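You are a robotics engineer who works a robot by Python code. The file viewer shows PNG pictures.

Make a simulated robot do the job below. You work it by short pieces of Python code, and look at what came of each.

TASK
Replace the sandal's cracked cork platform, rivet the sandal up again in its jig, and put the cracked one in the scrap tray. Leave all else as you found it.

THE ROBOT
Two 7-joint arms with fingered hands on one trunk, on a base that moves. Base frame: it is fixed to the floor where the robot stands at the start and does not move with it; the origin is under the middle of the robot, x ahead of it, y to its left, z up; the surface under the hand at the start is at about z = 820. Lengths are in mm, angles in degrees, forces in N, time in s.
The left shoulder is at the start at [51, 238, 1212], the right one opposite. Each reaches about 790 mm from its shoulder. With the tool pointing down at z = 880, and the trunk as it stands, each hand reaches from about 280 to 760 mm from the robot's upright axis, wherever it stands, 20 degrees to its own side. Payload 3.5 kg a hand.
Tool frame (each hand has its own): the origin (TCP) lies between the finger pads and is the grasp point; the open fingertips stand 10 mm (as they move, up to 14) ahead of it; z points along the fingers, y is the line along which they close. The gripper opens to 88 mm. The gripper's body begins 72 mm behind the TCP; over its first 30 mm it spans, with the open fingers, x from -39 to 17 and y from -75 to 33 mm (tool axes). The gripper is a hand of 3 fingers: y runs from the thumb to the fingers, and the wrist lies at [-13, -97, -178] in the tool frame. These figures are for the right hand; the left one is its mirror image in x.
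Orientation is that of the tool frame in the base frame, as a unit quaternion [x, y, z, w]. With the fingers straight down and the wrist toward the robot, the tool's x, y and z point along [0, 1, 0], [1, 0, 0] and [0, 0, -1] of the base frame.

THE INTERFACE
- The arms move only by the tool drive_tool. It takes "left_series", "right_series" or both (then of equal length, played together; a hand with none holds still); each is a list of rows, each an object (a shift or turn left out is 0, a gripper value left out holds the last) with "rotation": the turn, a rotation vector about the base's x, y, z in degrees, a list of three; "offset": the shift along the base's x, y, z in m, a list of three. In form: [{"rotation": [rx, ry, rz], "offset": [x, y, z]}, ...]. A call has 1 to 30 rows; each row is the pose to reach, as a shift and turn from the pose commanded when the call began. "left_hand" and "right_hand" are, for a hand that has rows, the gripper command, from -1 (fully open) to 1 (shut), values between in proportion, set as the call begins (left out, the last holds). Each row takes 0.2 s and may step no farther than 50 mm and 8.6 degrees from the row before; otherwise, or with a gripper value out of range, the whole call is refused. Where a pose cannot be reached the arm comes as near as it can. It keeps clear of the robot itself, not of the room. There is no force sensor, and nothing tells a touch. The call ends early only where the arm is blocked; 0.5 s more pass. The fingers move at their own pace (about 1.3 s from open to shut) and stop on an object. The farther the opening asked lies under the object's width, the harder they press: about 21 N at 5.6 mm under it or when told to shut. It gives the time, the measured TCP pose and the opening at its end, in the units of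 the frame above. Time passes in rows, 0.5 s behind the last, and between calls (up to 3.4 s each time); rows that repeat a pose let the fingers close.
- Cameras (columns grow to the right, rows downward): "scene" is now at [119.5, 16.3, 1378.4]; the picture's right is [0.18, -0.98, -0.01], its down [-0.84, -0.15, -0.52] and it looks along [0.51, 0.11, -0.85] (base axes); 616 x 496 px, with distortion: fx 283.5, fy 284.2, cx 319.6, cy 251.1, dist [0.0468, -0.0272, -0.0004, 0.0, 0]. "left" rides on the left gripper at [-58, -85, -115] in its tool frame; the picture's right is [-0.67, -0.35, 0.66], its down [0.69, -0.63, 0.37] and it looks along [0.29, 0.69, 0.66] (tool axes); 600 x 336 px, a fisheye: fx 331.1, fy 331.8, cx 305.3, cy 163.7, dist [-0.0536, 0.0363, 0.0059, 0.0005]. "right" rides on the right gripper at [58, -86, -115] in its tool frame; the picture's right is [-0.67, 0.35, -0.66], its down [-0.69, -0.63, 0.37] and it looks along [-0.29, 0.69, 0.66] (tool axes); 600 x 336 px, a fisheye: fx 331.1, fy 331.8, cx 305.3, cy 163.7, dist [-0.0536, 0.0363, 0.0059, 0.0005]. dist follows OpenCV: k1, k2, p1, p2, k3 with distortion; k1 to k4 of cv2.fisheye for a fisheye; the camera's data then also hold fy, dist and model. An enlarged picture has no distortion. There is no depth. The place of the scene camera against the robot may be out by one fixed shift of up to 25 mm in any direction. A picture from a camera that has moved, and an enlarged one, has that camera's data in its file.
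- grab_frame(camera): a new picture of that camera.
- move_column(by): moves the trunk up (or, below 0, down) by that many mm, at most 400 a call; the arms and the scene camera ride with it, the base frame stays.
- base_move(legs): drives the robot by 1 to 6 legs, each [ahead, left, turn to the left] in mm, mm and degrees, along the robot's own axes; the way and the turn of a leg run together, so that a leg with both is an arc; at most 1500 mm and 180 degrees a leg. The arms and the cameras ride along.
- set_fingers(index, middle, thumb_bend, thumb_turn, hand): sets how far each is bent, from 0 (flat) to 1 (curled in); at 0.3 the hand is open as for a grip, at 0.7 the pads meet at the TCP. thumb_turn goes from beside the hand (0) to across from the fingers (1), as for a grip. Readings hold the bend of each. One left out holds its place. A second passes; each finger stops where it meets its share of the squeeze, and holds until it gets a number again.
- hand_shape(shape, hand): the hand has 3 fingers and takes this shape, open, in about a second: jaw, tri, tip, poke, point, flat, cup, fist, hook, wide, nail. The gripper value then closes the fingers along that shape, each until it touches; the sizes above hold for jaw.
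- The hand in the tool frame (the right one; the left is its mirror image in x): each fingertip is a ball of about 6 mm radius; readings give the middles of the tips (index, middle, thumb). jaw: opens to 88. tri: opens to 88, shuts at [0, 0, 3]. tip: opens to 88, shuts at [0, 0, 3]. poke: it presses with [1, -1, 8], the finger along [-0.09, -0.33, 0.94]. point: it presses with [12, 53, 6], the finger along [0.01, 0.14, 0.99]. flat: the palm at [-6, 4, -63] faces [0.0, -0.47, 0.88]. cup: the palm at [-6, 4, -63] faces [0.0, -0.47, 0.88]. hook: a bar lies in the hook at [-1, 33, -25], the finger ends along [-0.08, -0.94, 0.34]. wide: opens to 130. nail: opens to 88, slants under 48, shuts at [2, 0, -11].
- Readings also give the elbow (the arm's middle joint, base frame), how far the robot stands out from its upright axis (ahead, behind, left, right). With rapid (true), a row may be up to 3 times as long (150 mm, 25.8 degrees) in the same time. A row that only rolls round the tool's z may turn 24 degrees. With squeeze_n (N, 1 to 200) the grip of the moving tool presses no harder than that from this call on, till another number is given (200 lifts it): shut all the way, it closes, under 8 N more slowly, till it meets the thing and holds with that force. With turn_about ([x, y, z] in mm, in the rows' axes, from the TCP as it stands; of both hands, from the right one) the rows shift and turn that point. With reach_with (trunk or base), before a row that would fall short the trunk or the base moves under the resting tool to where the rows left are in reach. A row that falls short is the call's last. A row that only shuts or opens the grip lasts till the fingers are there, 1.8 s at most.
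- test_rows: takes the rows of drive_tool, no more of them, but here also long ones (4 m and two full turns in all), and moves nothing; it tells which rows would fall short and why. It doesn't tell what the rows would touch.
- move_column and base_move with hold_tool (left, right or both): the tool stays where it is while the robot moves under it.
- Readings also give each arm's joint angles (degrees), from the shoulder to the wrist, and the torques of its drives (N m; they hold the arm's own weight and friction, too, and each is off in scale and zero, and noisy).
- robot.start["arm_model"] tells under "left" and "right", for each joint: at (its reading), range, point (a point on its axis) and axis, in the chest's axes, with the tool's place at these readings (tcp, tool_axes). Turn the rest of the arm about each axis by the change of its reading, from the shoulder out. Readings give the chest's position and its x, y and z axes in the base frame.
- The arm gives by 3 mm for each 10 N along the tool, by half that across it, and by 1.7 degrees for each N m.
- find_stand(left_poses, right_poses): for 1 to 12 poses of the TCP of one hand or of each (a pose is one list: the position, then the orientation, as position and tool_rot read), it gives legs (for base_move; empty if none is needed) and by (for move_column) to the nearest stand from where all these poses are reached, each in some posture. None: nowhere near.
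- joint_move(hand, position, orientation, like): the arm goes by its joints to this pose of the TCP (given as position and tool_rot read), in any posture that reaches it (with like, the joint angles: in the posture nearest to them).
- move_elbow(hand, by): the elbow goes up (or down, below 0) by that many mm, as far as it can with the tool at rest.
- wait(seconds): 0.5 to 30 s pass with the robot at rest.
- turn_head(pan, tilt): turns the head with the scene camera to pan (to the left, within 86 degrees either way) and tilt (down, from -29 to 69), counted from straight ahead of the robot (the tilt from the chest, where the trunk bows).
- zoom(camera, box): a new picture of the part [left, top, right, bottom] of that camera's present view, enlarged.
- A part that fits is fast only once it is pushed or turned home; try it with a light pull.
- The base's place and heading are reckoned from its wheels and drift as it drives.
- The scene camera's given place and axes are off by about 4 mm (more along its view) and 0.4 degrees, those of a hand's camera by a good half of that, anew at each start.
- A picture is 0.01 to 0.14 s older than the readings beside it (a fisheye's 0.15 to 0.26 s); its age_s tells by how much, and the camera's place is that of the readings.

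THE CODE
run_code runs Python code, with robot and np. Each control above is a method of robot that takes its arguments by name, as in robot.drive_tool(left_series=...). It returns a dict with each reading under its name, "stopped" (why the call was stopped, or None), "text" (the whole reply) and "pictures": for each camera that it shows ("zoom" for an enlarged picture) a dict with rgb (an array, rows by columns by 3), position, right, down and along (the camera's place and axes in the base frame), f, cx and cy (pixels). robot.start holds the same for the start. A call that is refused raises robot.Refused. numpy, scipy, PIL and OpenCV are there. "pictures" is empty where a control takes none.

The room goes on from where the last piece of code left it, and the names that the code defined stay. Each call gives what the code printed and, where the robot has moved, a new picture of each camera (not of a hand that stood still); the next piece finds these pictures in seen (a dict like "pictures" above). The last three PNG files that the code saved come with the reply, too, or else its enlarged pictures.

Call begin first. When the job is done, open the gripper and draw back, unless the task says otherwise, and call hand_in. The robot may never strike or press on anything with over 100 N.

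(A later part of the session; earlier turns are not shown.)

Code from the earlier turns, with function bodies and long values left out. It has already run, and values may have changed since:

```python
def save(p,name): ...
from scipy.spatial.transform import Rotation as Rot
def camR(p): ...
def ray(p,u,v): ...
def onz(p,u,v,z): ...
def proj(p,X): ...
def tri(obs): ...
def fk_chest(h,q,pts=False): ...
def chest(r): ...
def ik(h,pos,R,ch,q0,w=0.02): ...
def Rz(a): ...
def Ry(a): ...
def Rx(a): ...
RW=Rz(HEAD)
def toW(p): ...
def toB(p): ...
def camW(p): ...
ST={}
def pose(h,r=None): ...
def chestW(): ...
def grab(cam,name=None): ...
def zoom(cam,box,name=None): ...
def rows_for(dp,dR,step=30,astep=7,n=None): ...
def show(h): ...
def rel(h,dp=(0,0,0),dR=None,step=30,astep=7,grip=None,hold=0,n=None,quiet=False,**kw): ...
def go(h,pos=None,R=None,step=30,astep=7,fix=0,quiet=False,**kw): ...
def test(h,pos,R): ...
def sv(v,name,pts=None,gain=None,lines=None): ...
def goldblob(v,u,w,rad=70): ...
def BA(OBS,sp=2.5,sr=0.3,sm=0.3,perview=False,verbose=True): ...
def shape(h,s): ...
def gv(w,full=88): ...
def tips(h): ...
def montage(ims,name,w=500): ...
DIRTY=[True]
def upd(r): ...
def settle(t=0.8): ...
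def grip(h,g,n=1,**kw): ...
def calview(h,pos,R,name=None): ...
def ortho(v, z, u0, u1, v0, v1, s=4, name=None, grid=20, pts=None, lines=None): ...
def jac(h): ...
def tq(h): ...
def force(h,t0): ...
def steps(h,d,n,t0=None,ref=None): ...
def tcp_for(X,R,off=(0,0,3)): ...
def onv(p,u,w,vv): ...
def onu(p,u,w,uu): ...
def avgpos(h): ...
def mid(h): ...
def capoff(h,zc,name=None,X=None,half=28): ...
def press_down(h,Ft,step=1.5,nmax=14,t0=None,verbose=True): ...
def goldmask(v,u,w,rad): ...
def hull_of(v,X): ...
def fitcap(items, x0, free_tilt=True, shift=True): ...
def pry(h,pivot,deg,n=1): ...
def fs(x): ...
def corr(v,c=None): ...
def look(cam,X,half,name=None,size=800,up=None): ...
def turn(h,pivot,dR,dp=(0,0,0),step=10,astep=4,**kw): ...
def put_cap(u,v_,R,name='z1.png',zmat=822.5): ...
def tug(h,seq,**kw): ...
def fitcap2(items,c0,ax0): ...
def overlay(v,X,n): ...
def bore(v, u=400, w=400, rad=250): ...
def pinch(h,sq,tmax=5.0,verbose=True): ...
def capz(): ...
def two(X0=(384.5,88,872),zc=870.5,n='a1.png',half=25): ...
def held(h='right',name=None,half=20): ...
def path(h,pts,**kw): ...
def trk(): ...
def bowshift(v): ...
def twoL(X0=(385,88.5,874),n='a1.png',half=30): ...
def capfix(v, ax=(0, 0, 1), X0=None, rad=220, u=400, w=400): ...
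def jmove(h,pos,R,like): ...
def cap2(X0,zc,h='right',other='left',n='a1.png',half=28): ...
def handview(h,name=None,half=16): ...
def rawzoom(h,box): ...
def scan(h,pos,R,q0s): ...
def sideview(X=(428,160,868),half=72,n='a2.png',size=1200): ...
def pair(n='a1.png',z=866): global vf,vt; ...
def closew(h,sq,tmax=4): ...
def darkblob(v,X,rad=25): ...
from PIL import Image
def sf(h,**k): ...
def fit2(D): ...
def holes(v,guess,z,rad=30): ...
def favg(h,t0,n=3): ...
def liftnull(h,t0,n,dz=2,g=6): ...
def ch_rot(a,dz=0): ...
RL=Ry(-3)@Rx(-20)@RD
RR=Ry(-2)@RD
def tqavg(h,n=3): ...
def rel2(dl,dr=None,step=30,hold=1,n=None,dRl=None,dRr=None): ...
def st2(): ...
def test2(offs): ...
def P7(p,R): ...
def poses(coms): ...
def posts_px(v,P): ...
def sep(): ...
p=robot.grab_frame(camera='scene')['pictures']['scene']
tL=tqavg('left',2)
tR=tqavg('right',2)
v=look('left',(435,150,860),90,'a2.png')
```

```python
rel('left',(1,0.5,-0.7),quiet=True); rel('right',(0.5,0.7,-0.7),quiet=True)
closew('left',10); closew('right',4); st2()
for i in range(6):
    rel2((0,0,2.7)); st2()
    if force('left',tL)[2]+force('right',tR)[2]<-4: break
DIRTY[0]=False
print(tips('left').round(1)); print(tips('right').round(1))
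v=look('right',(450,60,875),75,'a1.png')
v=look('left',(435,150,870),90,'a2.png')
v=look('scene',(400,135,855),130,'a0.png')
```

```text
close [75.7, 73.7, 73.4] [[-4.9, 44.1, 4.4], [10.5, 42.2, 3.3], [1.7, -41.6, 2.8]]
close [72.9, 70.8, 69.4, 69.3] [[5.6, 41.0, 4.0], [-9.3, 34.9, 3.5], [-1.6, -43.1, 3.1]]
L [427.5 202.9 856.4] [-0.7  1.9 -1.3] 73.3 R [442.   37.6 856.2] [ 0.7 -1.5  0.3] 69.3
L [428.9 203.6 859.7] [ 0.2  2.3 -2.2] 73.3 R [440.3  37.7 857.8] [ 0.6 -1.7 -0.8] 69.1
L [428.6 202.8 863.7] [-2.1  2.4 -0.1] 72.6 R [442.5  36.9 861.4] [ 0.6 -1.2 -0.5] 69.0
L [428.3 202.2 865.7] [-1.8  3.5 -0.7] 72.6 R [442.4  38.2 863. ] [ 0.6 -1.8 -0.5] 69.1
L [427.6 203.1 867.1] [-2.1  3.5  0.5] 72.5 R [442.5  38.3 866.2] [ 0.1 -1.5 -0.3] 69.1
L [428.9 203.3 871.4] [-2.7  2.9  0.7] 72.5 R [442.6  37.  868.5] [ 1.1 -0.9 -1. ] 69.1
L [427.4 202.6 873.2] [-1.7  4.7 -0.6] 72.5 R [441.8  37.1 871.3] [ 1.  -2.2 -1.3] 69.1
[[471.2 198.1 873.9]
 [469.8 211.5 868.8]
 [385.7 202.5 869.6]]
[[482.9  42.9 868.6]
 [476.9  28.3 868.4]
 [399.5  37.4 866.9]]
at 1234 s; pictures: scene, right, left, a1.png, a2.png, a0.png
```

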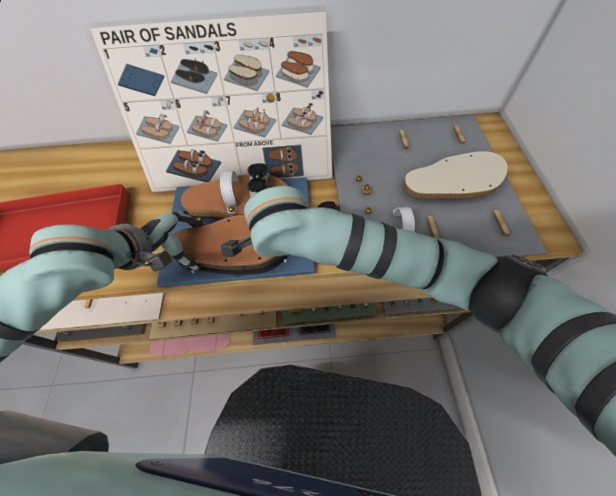

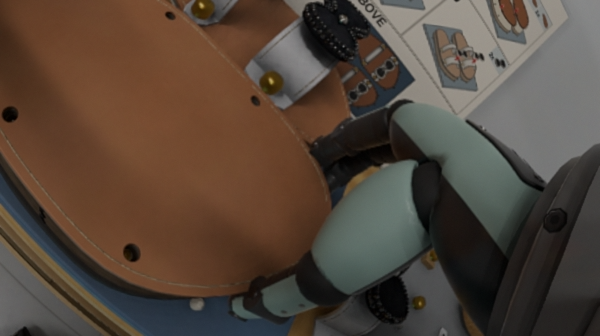

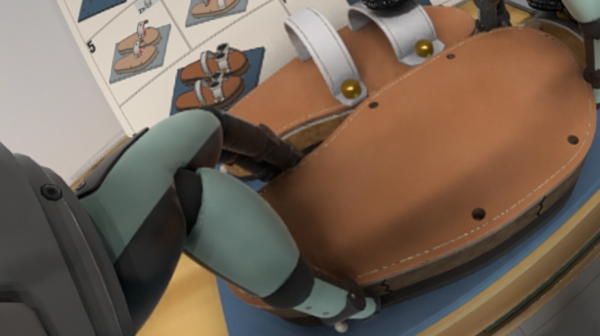

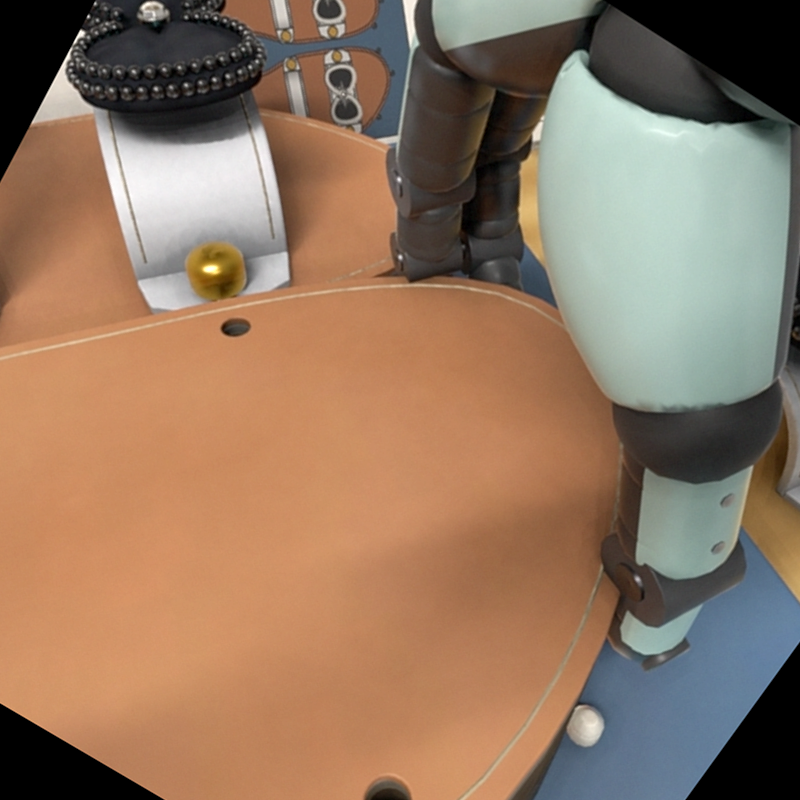

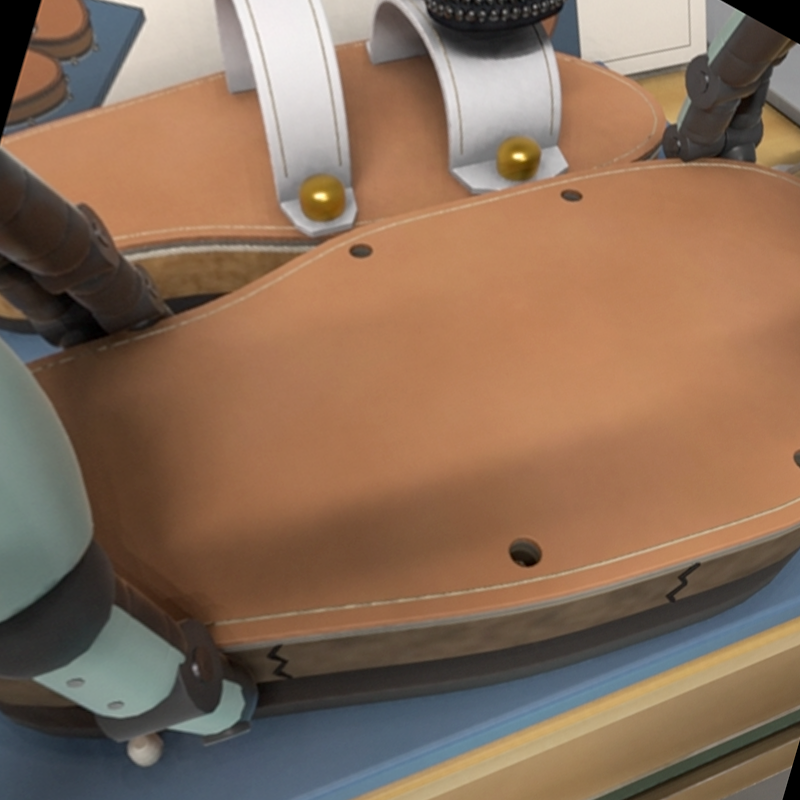

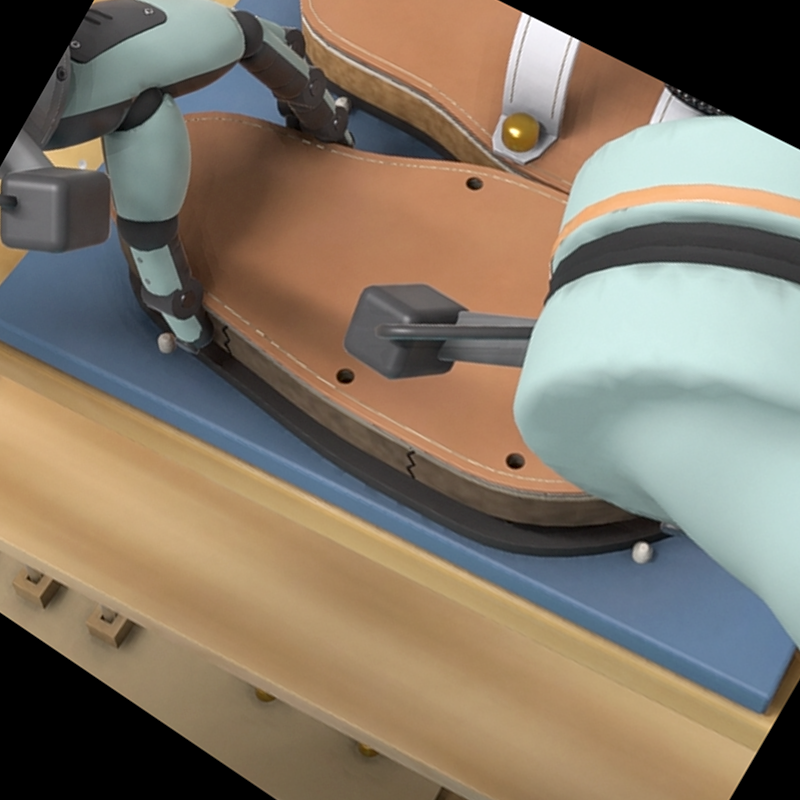

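```python
rel2((0,0,3),(0,0.8,4)); st2()
for i in range(5):
    rel2((0,0,3.4)); st2()
    if force('left',tL)[2]+force('right',tR)[2]<-4.5: break
DIRTY[0]=False
print(tips('left').round(1)); print(tips('right').round(1))
v=look('right',(450,60,895),75,'a1.png')
v=look('left',(435,150,890),90,'a2.png')
v=look('scene',(400,135,865),130,'a0.png')
```

```text
L [426.5 202.3 875.9] [-1.3  3.8 -0.8] 72.5 R [442.1  39.  875.4] [ 0.3 -2.5 -0.7] 69.1
L [426.7 203.6 879.1] [-2.2  5.4 -0.2] 72.5 R [440.6  38.8 878.8] [ 0.6 -3.  -0.7] 69.1
L [428.2 203.5 882. ] [-3.4  5.3  0.8] 72.5 R [441.9  38.1 881.3] [ 0.3 -2.7 -0.2] 69.1
L [427.2 202.9 885.7] [-2.5  5.2 -0.8] 74.1 R [440.7  39.1 885.5] [ 0.7 -2.8 -0.6] 69.1
L [427.8 203.7 889.7] [-1.8  4.6 -0.7] 75.7 R [441.3  38.6 888.6] [ 0.1 -3.3 -0. ] 69.1
L [427.2 204.5 893.1] [-4.1  5.7  1.2] 75.7 R [442.7  39.2 893.1] [ 1.3 -2.3 -1.3] 69.1
[[471.3 198.8 893.7]
 [469.6 213.3 888.7]
 [385.  203.7 888.4]]
[[483.8  44.8 890.5]
 [477.7  30.3 890.2]
 [401.   38.1 888.4]]
at 1237 s; pictures: scene, right, left, a1.png, a2.png, a0.png
```

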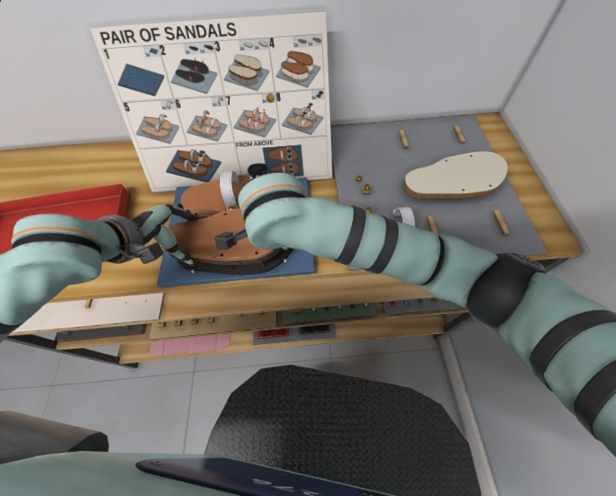

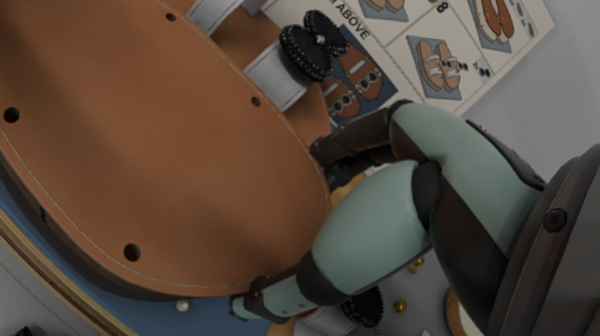

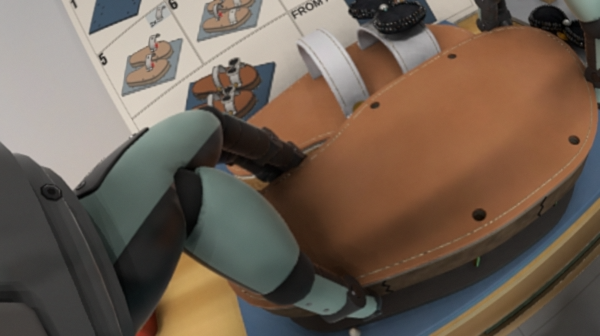

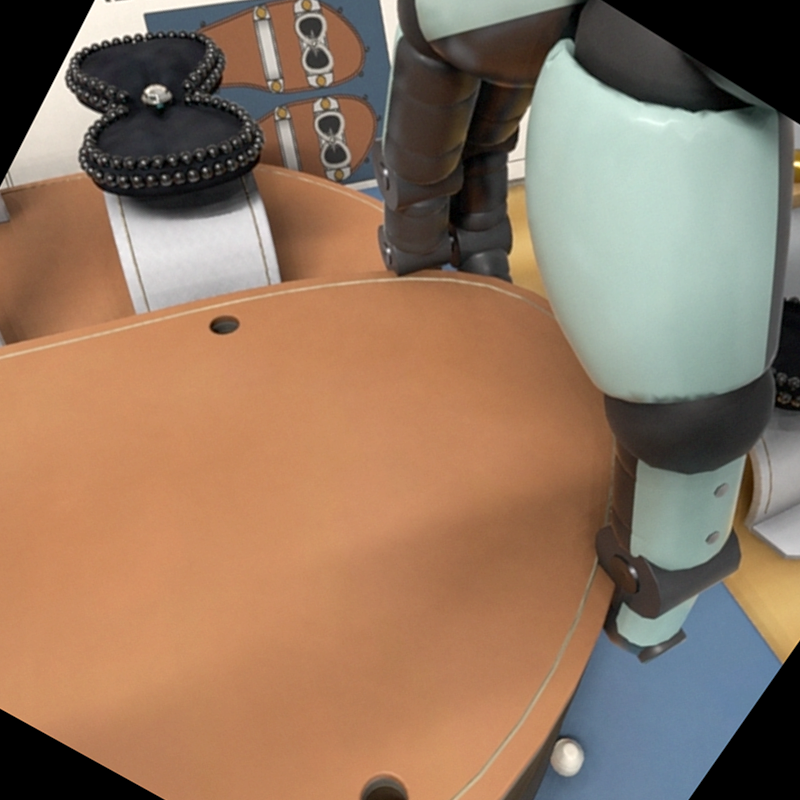

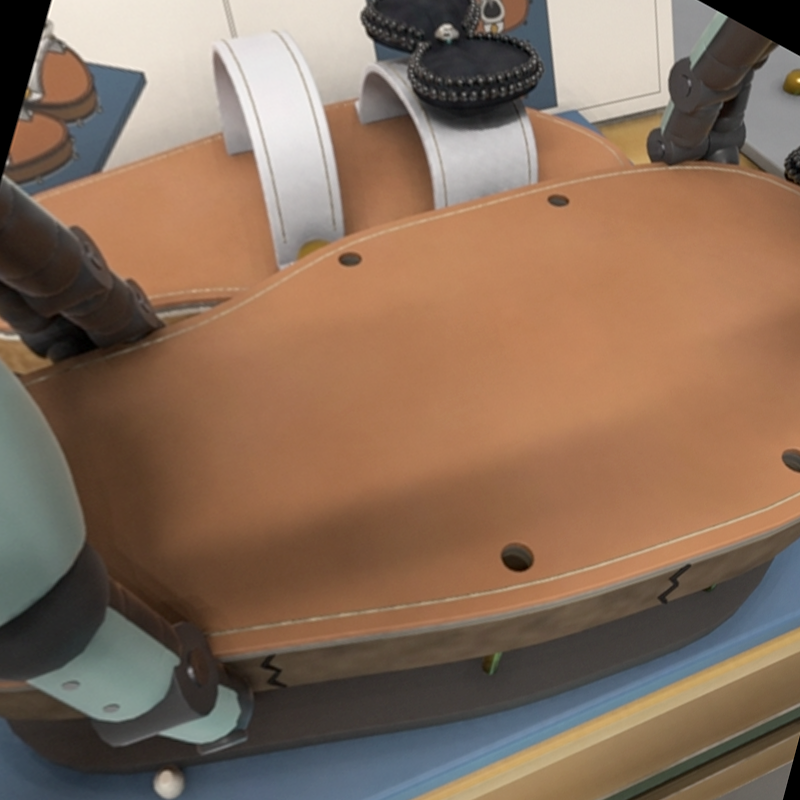

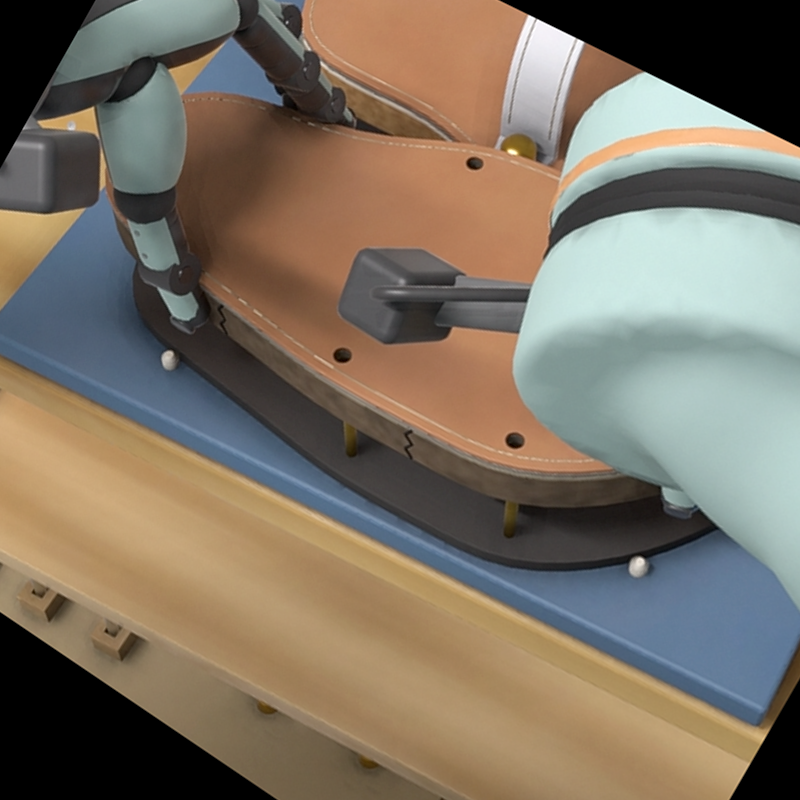

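```python
def smooth2(dl,dr=None,n=12,dRl=None,dRr=None):
    dl=np.array(dl,float); dr=dl if dr is None else np.array(dr,float)
    s=[(1-np.cos(np.pi*(i+1)/n))/2 for i in range(n)]
    def rows(d,dR):
        rv=np.zeros(3) if dR is None else np.degrees(Rot.from_matrix(dR).as_rotvec())
        return [dict(offset=[float(x) for x in RW@d*k/1000],rotation=[float(x) for x in RW@rv*k]) for k in s]
    r=upd(robot.drive_tool(left_series=rows(dl,dRl),right_series=rows(dr,dRr)))
    if r['stopped']: print('STOPPED',r['stopped'])
    sep(); print('   w',ST['left_gripper_width'],ST['right_gripper_width'],ST['right_fingertips'])
    return r
smooth2((0,0,15),n=5)
smooth2((0,-120,0),n=14)
```

```text
L [426.5 204.5 907.8] R [441.9  38.4 908.2] d [-15.4 166.1  -0.4] elb [ 133.  488. 1030.] [ 242. -233. 1006.] chest 1175.7
   w 75.7 69.1 [[5.6, 41.0, 4.0], [-8.9, 34.9, 4.1], [-1.1, -41.8, 3.3]]
L [428.9  83.8 909. ] R [443.2 -81.4 907.4] d [-14.3 165.2   1.6] elb [222. 397. 957.] [ 219. -341.  998.] chest 1175.4
   w 75.2 69.9 [[5.2, 42.6, 3.8], [-10.1, 34.5, 3.4], [-1.1, -41.8, 3.3]]
at 1242 s; pictures: scene, right, left
```

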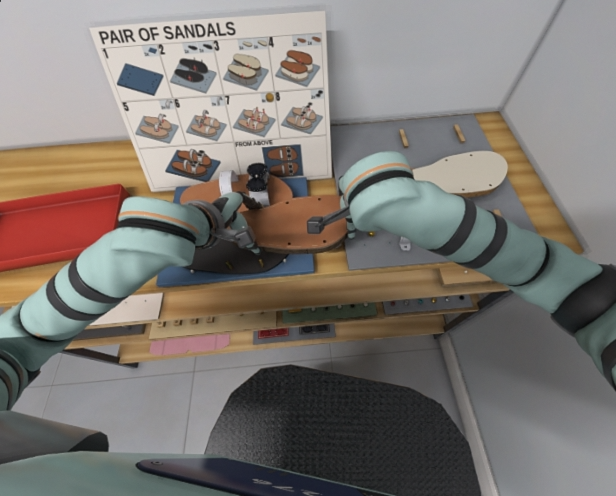

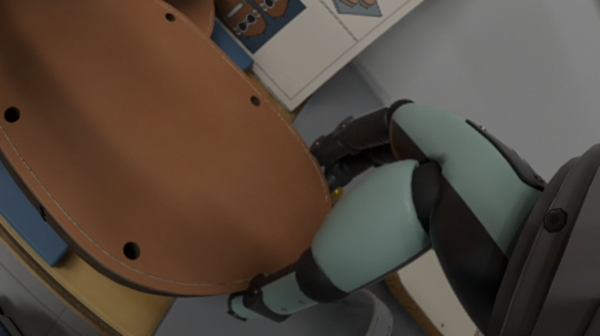

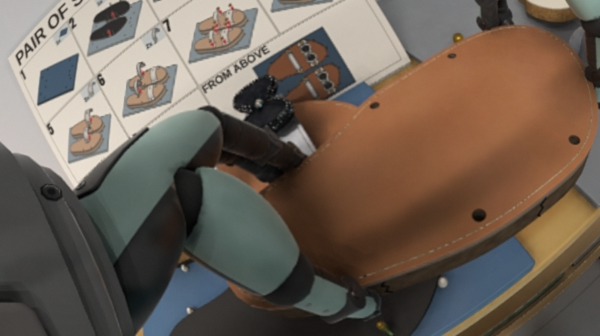

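```python
smooth2((2,-120,0),n=14)
if toW(ST['right_elbow'])[1]<-410:
    r=upd(robot.move_elbow(hand='right',by=-40)); sep()
smooth2((3,-120,0),n=14)
```

```text
L [429.4 -37.4 907.8] R [ 444.  -201.5  908.1] d [-14.6 164.1  -0.3] elb [269. 274. 916.] [ 167. -429. 1010.] chest 1175.0
   w 74.0 68.2 [[5.2, 42.6, 3.8], [-10.1, 34.5, 3.4], [-2.1, -41.1, 3.1]]
L [429.5 -37.1 908.2] R [ 444.1 -201.3  908.2] d [-14.6 164.2   0. ] elb [266. 278. 919.] [ 152. -406.  977.] chest 1175.0
L [ 432.3 -158.6  908.3] R [ 447.4 -324.1  906.4] d [-15.1 165.5   1.9] elb [315. 177. 952.] [ 101. -469. 1004.] chest 1175.2
   w 73.6 69.7 [[5.3, 41.8, 4.1], [-10.1, 34.5, 3.4], [-0.8, -40.8, 2.6]]
at 1249 s; pictures: scene, right, left
```

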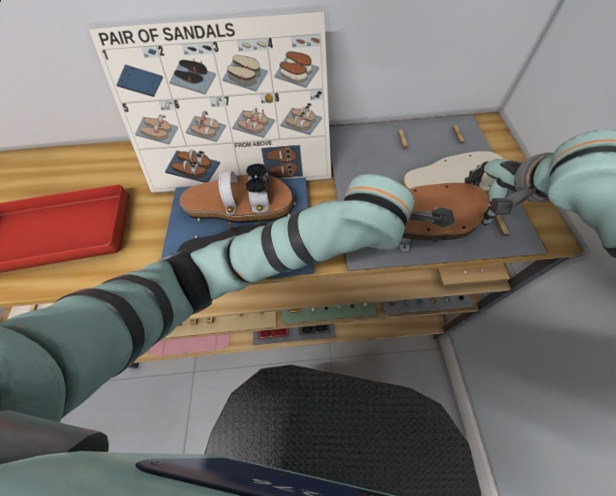

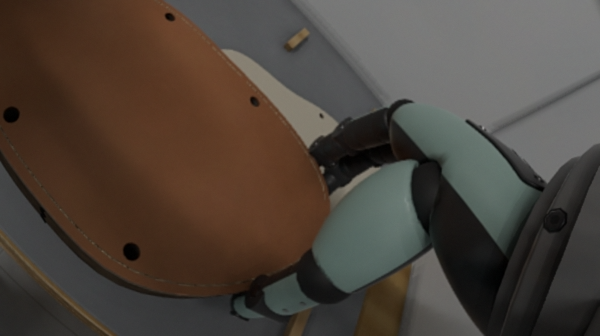

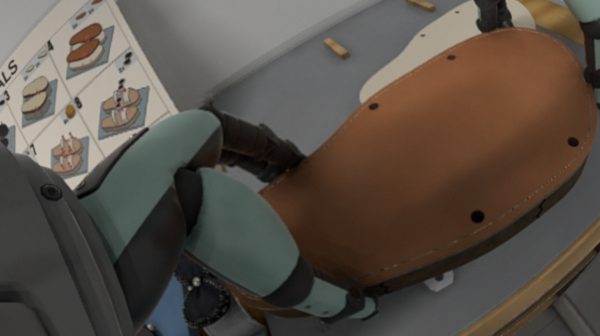

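```python
r=upd(robot.move_elbow(hand='right',by=-70)); sep()
pl=pose('left')[0]
smooth2((435.5-pl[0],203-480-pl[1],0),n=14)
if toW(ST['right_elbow'])[1]<-470:
    r=upd(robot.move_elbow(hand='right',by=-40)); sep()
DIRTY[0]=False
test2([(0,0,-60)])
v=look('left',(440,-300,870),120,'a2.png')
```

```text
L [ 432.5 -158.4  908.4] R [ 447.6 -323.9  906.6] d [-15.1 165.4   1.8] elb [315. 174. 948.] [ 102. -390.  933.] chest 1174.8
L [ 434.7 -277.9  908.7] R [ 450.5 -442.8  908.4] d [-15.8 164.8   0.3] elb [ 329.   75. 1006.] [  87. -432.  961.] chest 1174.9
   w 75.4 66.9 [[5.6, 41.7, 3.2], [-10.1, 34.5, 3.4], [-1.2, -40.8, 3.2]]
every row is in reach
left fingertips at the last pose, as now bent (base frame): [[364.0, -388.0, 849.0], [367.0, -375.0, 843.0], [285.0, -353.0, 843.0]]
right fingertips at the last pose, as now bent (base frame): [[319.0, -538.0, 846.0], [306.0, -549.0, 845.0], [239.0, -513.0, 844.0]]
at 1253 s; pictures: scene, right, left, a2.png
```

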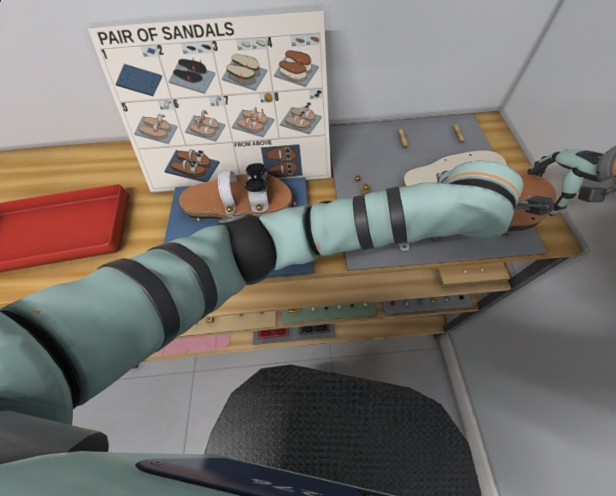

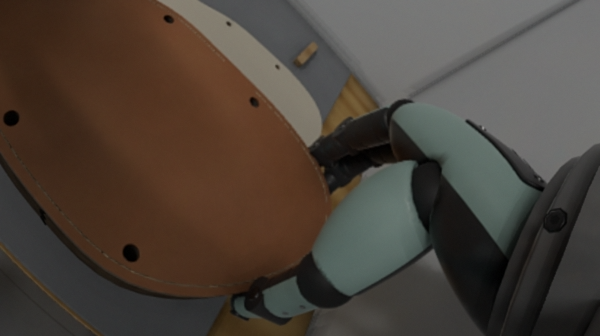

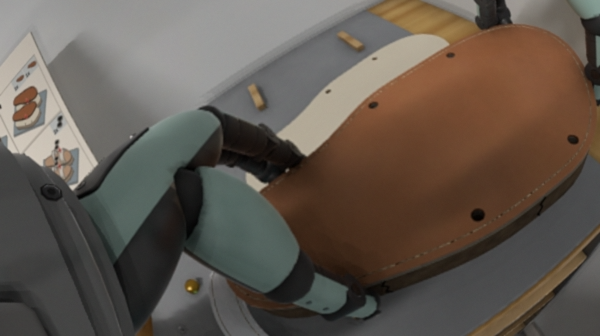

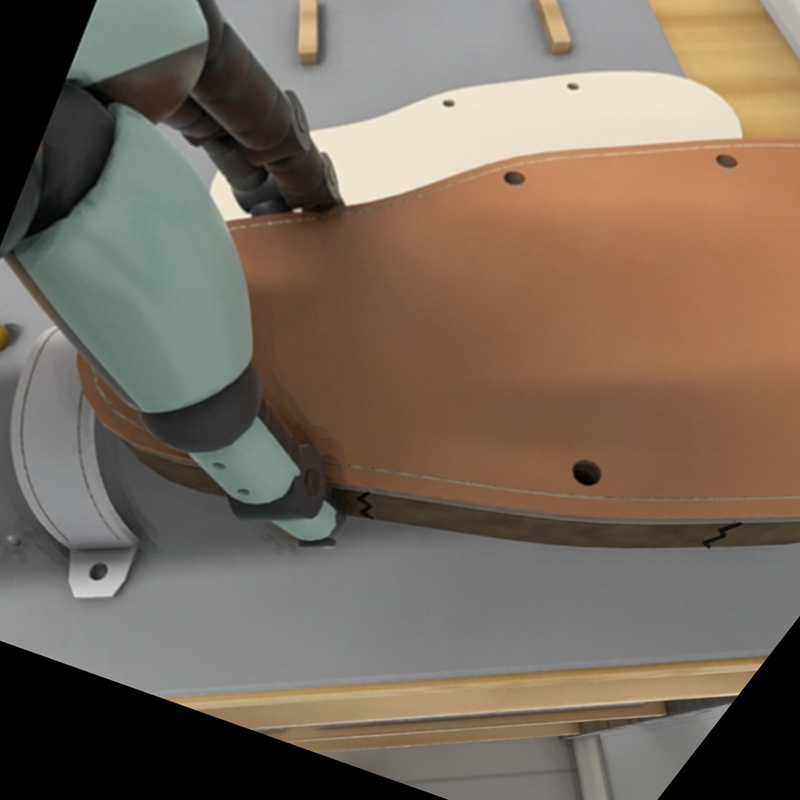

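```python
print(onz(v,98,571,829.3).round(1), onz(v,136,546,829.3).round(1), onz(v,68,549,829.3).round(1))
smooth2((0,0,-40),n=8)
DIRTY[0]=False
v=look('left',(440,-260,860),90,'a2.png')
```

```text
[ 406.2 -199.7  829.3] [ 413.8 -210.8  829.3] [ 414.3 -188.5  829.3]
L [ 436.5 -277.3  869.5] R [ 451.4 -442.5  868.3] d [-14.8 165.2   1.2] elb [324.  83. 998.] [  81. -419.  944.] chest 1175.0
   w 76.7 66.9 [[4.5, 41.6, 2.5], [-10.1, 34.5, 3.4], [-1.2, -40.8, 3.2]]
at 1255 s; pictures: scene, right, left, a2.png
```

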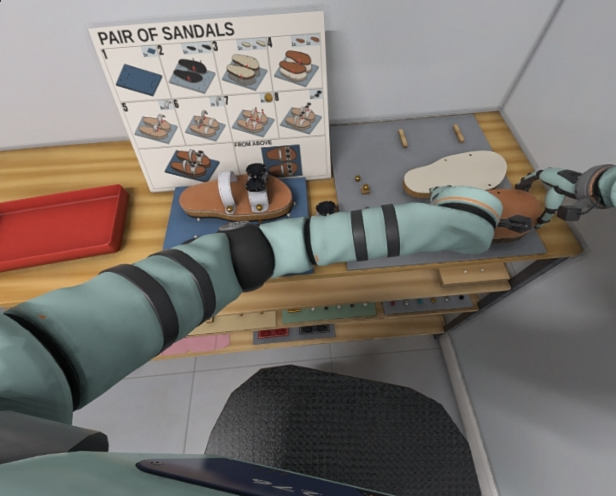

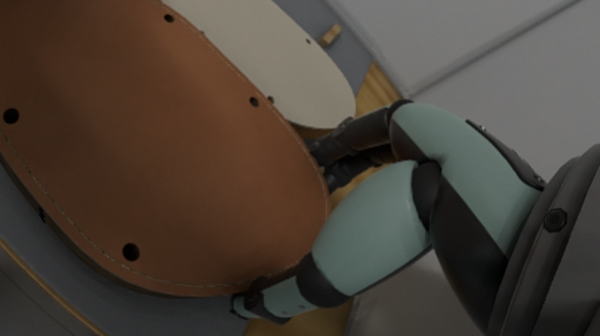

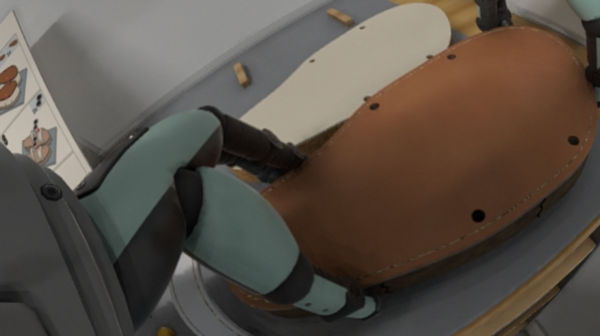

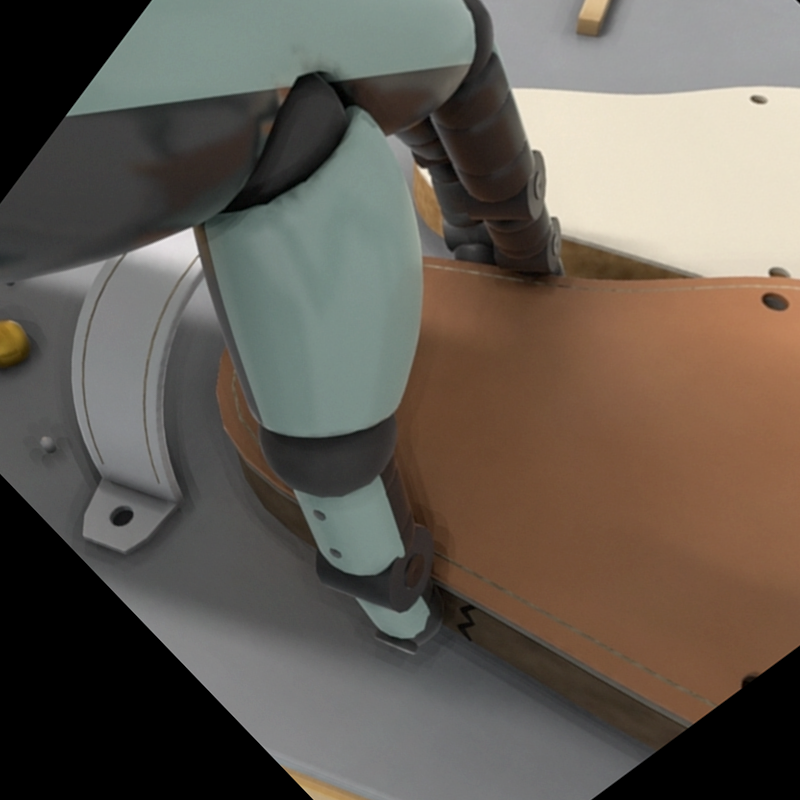

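```python
smooth2((0,0,-17),n=6)
tL=tq('left'); tR=tq('right')
for i in range(4):
    rel2((0,0,-1.6)); st2()
    if force('left',tL)[2]+force('right',tR)[2]>3.5: break
grip('right',gv(84),squeeze_n=10); grip('left',gv(88),squeeze_n=10)
rel2((0,0,50),step=10)
v=look('left',(490,-350,855),130,'a2.png')
v1=look('right',(520,-370,855),130,'a1.png')
```

```text
L [ 435.6 -278.   850.5] R [ 450.  -442.8  850.9] d [-14.4 164.9  -0.4] elb [322.  82. 996.] [  73. -416.  939.] chest 1176.1
   w 76.4 66.9 [[4.5, 41.6, 2.5], [-10.1, 34.5, 3.4], [-1.2, -40.8, 3.2]]
L [ 434.6 -277.3  850.1] [-2.1  3.   4.5] 76.3 R [ 450.4 -443.   850.5] [-0.3  0.2  0.7] 66.9
grip -0.909 w 80.1 [0.33, 0.33, 0.34, 0.98] [[5.3, 45.4, 2.6], [-9.0, 46.3, 2.7], [-1.4, -48.4, 1.9]] [ 451.4 -442.   850.5]
grip -1.0 w 87.9 [0.3, 0.3, 0.3, 0.97] [[-4.6, 49.5, 1.7], [9.6, 50.3, 3.0], [-0.2, -50.4, 0.7]] [ 435.1 -276.   849. ]
at 1270 s; pictures: scene, right, left, a2.png, a1.png
```

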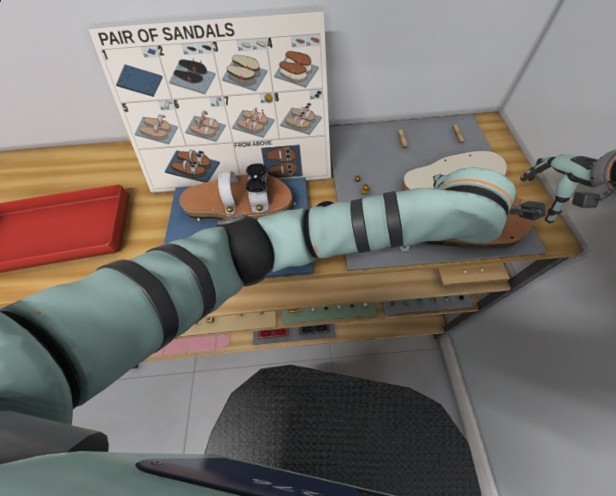

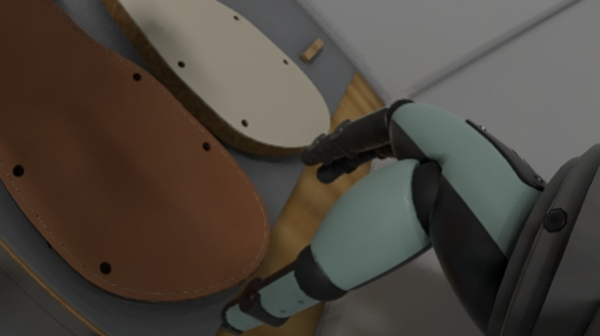

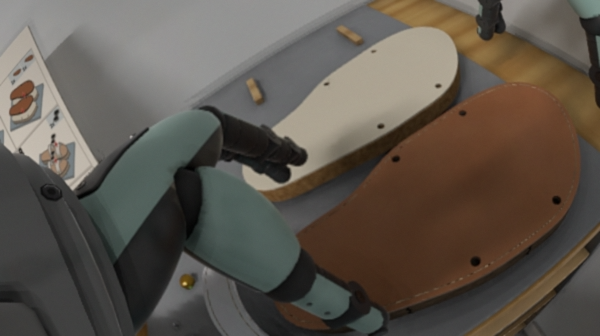

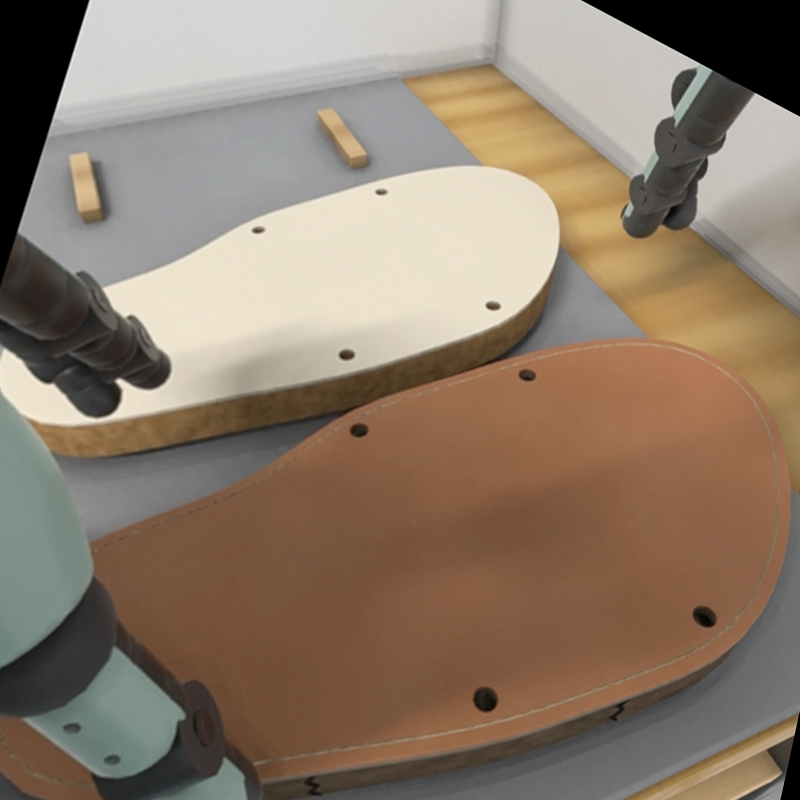

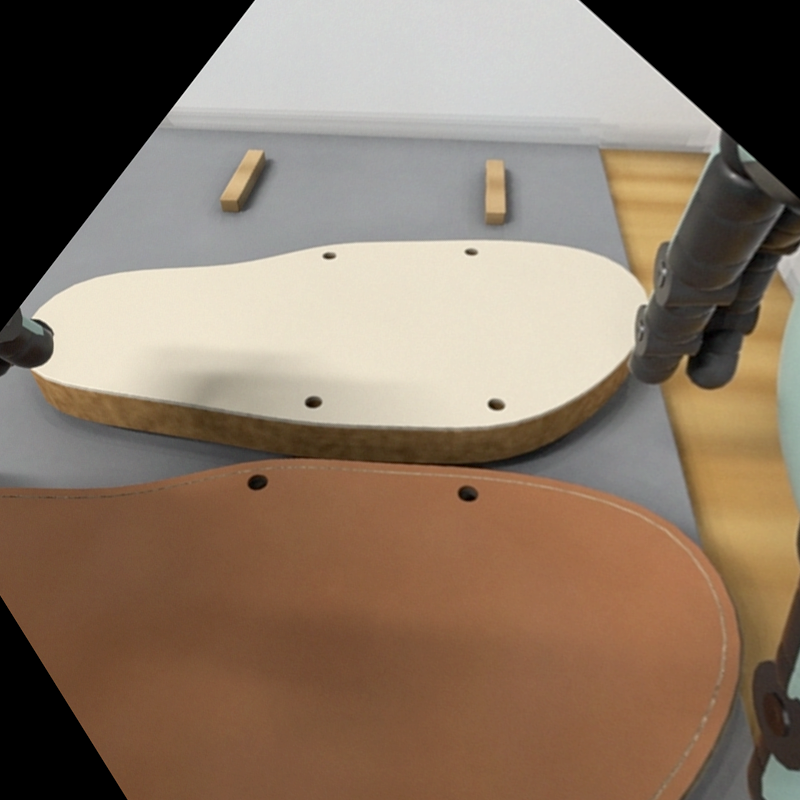

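```python
pl={'RN':(347,354),'FN':(493,305),'RF':(258,230),'FF':(381,191)}; pr={'RN':(313,401),'FN':(496,404),'RF':(329,255),'FF':(471,251)}
DL=holes(v,{k:onz(v,*pl[k],852.8) for k in pl},852.8,14)
DR=holes(v1,{k:onz(v1,*pr[k],852.8) for k in pr},852.8,14)
yl,R2l,t2l=fit2(DL); yr,R2r,t2r=fit2(DR)
GL=np.array([427.5,204]); GR=np.array([441.7,37.5])
PL=np.r_[R2l@GL+t2l,846.5]; PR=np.r_[R2r@GR+t2r,846.5]; RLn=Rz(yl)@RL; RRn=Rz(yr)@RR
print(PL,PR)
test('left',PL+[0,0,45],RLn); test('left',PL,RLn); test('right',PR,RRn)
```

```text
RN [ 518.8 -341.6  852.8] [346. 355.]
FN [ 523.2 -401.2  852.8] [493. 306.]
RF [ 605.6 -332.1  852.8] [258. 230.]
FF [ 614.  -391.3  852.8] [381. 192.]
RN [ 518.6 -341.5  852.8] [313. 402.]
FN [ 522.8 -401.3  852.8] [496. 404.]
RF [ 605.8 -332.2  852.8] [329. 255.]
FF [ 614.1 -391.5  852.8] [471. 252.]
yaw 6.22 res [[-0.4, 0.1], [-0.3, -0.1], [0.3, 0.1], [0.4, -0.1]]
yaw 6.08 res [[-0.2, 0.1], [-0.0, -0.0], [0.1, 0.0], [0.1, -0.1]]
[ 552.58 -280.94  846.5 ] [ 584.44 -445.06  846.5 ]
every row is in reach
left fingertips at the last pose, as now bent (base frame): [[479.0, -433.0, 894.0], [483.0, -420.0, 888.0], [384.0, -403.0, 888.0]]
every row is in reach
left fingertips at the last pose, as now bent (base frame): [[479.0, -433.0, 849.0], [483.0, -420.0, 843.0], [384.0, -403.0, 843.0]]
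every row is in reach
right fingertips at the last pose, as now bent (base frame): [[449.0, -588.0, 846.0], [446.0, -601.0, 845.0], [356.0, -568.0, 843.0]]
at 1270 s; pictures: scene
```

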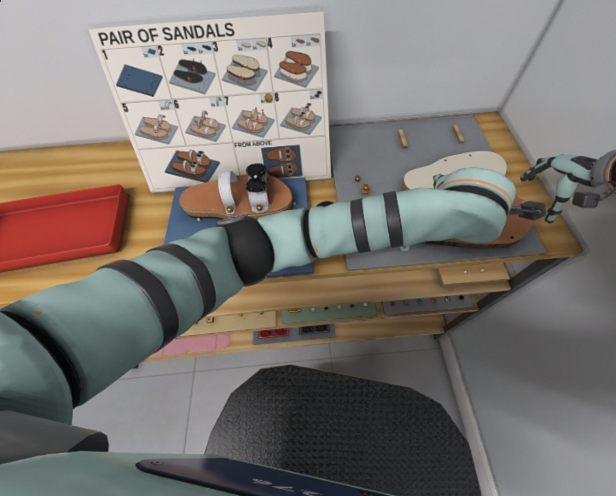

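```python
PL[2]=847.5; PR[2]=847.5; RLn=Rz(6.15)@RL; RRn=Rz(6.15)@RR
grip('right',gv(88),squeeze_n=10)
go('right',PR+[0,0,35],RRn,step=20,fix=1)
go('left',PL+[0,0,35],RLn,step=20,fix=1)
go('right',PR,RRn,step=8,fix=2)
go('left',PL,RLn,step=8,fix=2)
print(((tips('left')[:,:2]-t2l)@R2l).round(1), tips('left')[:,2].round(1)); print(((tips('right')[:,:2]-t2r)@R2r).round(1), tips('right')[:,2].round(1))
tL=tqavg('left',2); tR=tqavg('right',2)
v=look('left',(560,-330,850),95,'a2.png')
v1=look('right',(585,-425,850),75,'a1.png')
```

```text
grip -1.0 w 85.2 [0.32, 0.3, 0.14, 0.97] [[5.0, 46.9, 3.2], [-9.4, 49.6, 3.8], [0.7, -49.6, 1.4]] [ 449.3 -440.5  899. ]
right pos [ 586.  -445.4  884.2] rot [ 0.1 -2.   6.2] w 85.2 elbow [ 208. -396. 1023.] q [54.4, 27.2, -4.4, 55.0, 61.7, -77.2, 2.6] chestz 1175.2 stopped None
left pos [ 552.5 -280.8  881. ] rot [-19.8  -4.2   5.5] w 87.9 elbow [ 349.   55. 1059.] q [73.7, -1.2, -57.4, 52.5, 39.2, -82.1, 120.5] chestz 1175.3 stopped None
right pos [ 582.4 -444.1  848.4] rot [ 0.1 -2.   6.1] w 83.5 elbow [ 202. -388. 1014.] q [52.7, 26.0, -5.0, 51.7, 60.2, -71.3, -1.6] chestz 1175.2 stopped None
left pos [ 554.6 -280.9  846.3] rot [-19.8  -4.    5.6] w 87.9 elbow [ 345.   49. 1063.] q [75.1, -1.6, -66.3, 47.0, 41.0, -74.2, 123.0] chestz 1175.1 stopped None
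[[478.9 199. ]
 [480.1 211.9]
 [379.2 203.4]] [848.9 842.8 843.1]
[[489.1  43.3]
 [490.   29. ]
 [390.7  38.8]] [845.6 843.7 842.5]
at 1284 s; pictures: scene, right, left, a2.png, a1.png
```

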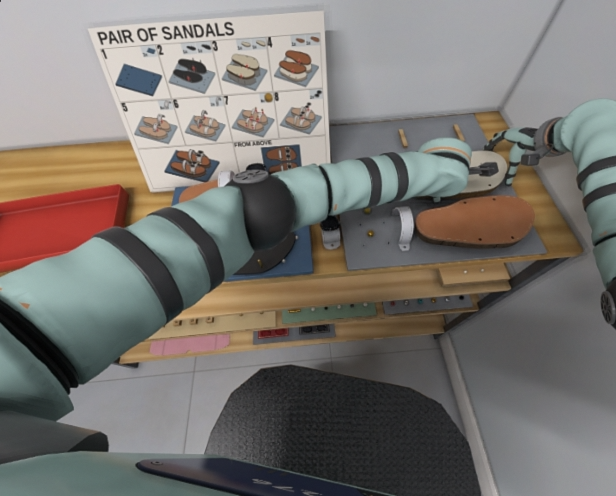

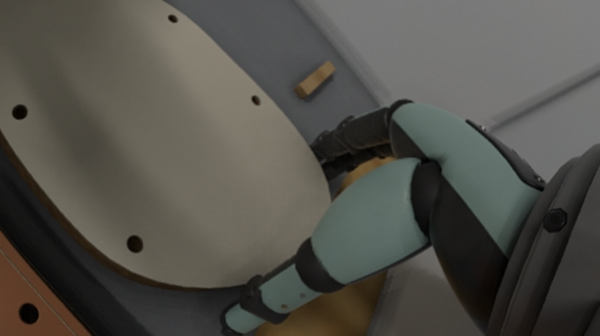

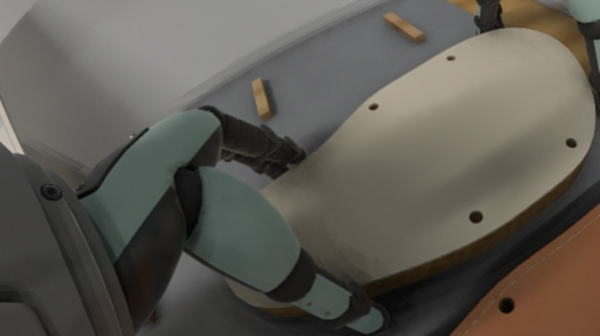

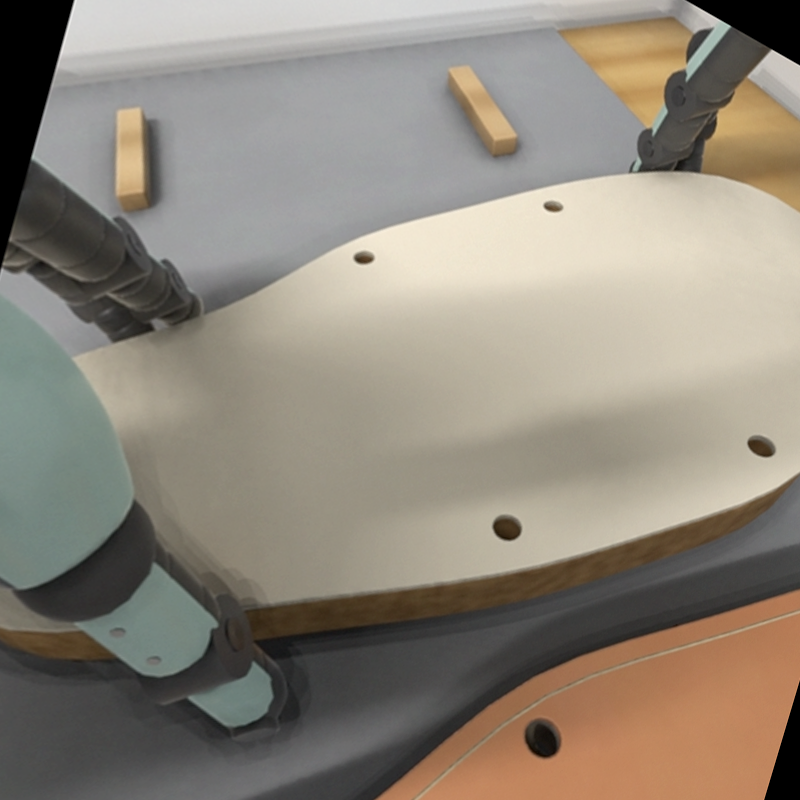

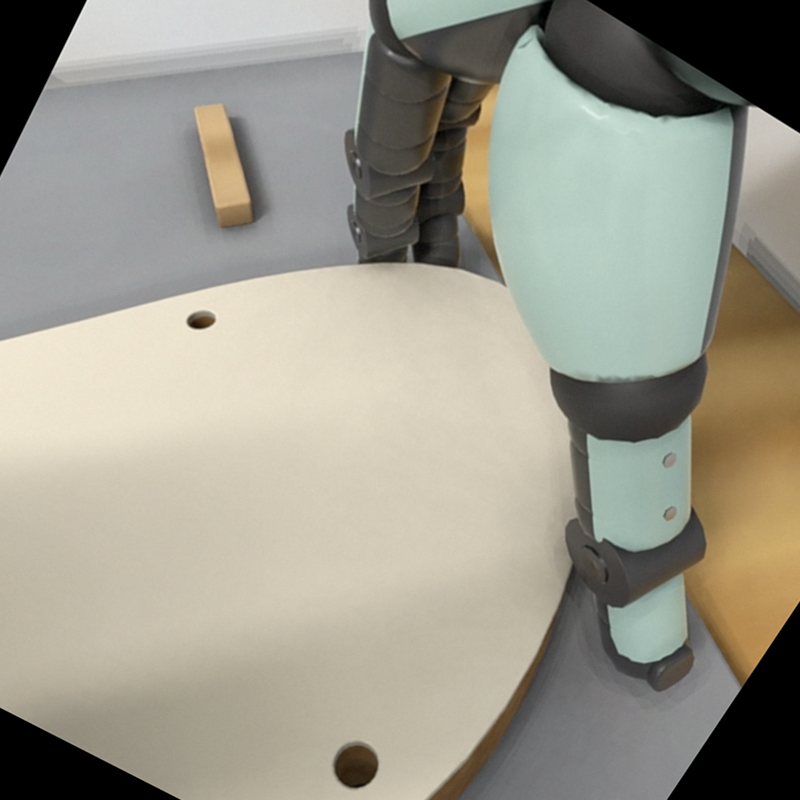

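```python
rel('left',(-1,0,0.8),quiet=True); rel('right',(0.7,0,0),quiet=True)
closew('left',10); closew('right',4); st2()
rel2((0,0,0),(-0.1,0.8,0)); st2()
v0=look('left',(560,-330,850),95,'a0.png')
for i in range(3):
    rel2((0,0,2.7)); st2()
DIRTY[0]=False
v=look('left',(560,-330,858),95,'a2.png')
v1=look('right',(575,-390,858),85,'a1.png')
```

```text
close [73.4, 71.7, 71.6] [[-5.4, 43.0, 3.4], [8.7, 40.9, 2.6], [-0.3, -43.4, 1.5]]
close [76.1, 73.7, 74.0] [[5.3, 44.6, 3.9], [-9.1, 35.9, 2.5], [-0.7, -43.4, 3.0]]
L [ 552.4 -280.6  848.7] [-2.3  1.3  1.4] 72.7 R [ 583.1 -444.6  847.7] [ 0.7 -1.1  0.9] 74.0
L [ 552.3 -280.5  848.8] [-2.3  2.4  1.3] 72.7 R [ 582.7 -444.3  847.8] [ 0.4 -1.6  1.3] 73.8
L [ 552.5 -280.5  850.7] [-2.   3.6  0.2] 72.5 R [ 583.2 -443.3  848.1] [ 0.4 -2.1  0.5] 73.7
L [ 552.7 -280.6  854. ] [-3.1  4.6  1.2] 72.5 R [ 584.  -444.1  851.7] [ 0.8 -1.9 -0. ] 73.7
L [ 552.9 -278.9  855.3] [-3.4  4.5  1.5] 72.3 R [ 584.8 -444.3  854.5] [ 0.6 -1.9  0.2] 73.8
at 1293 s; pictures: scene, right, left, a0.png, a2.png, a1.png
```

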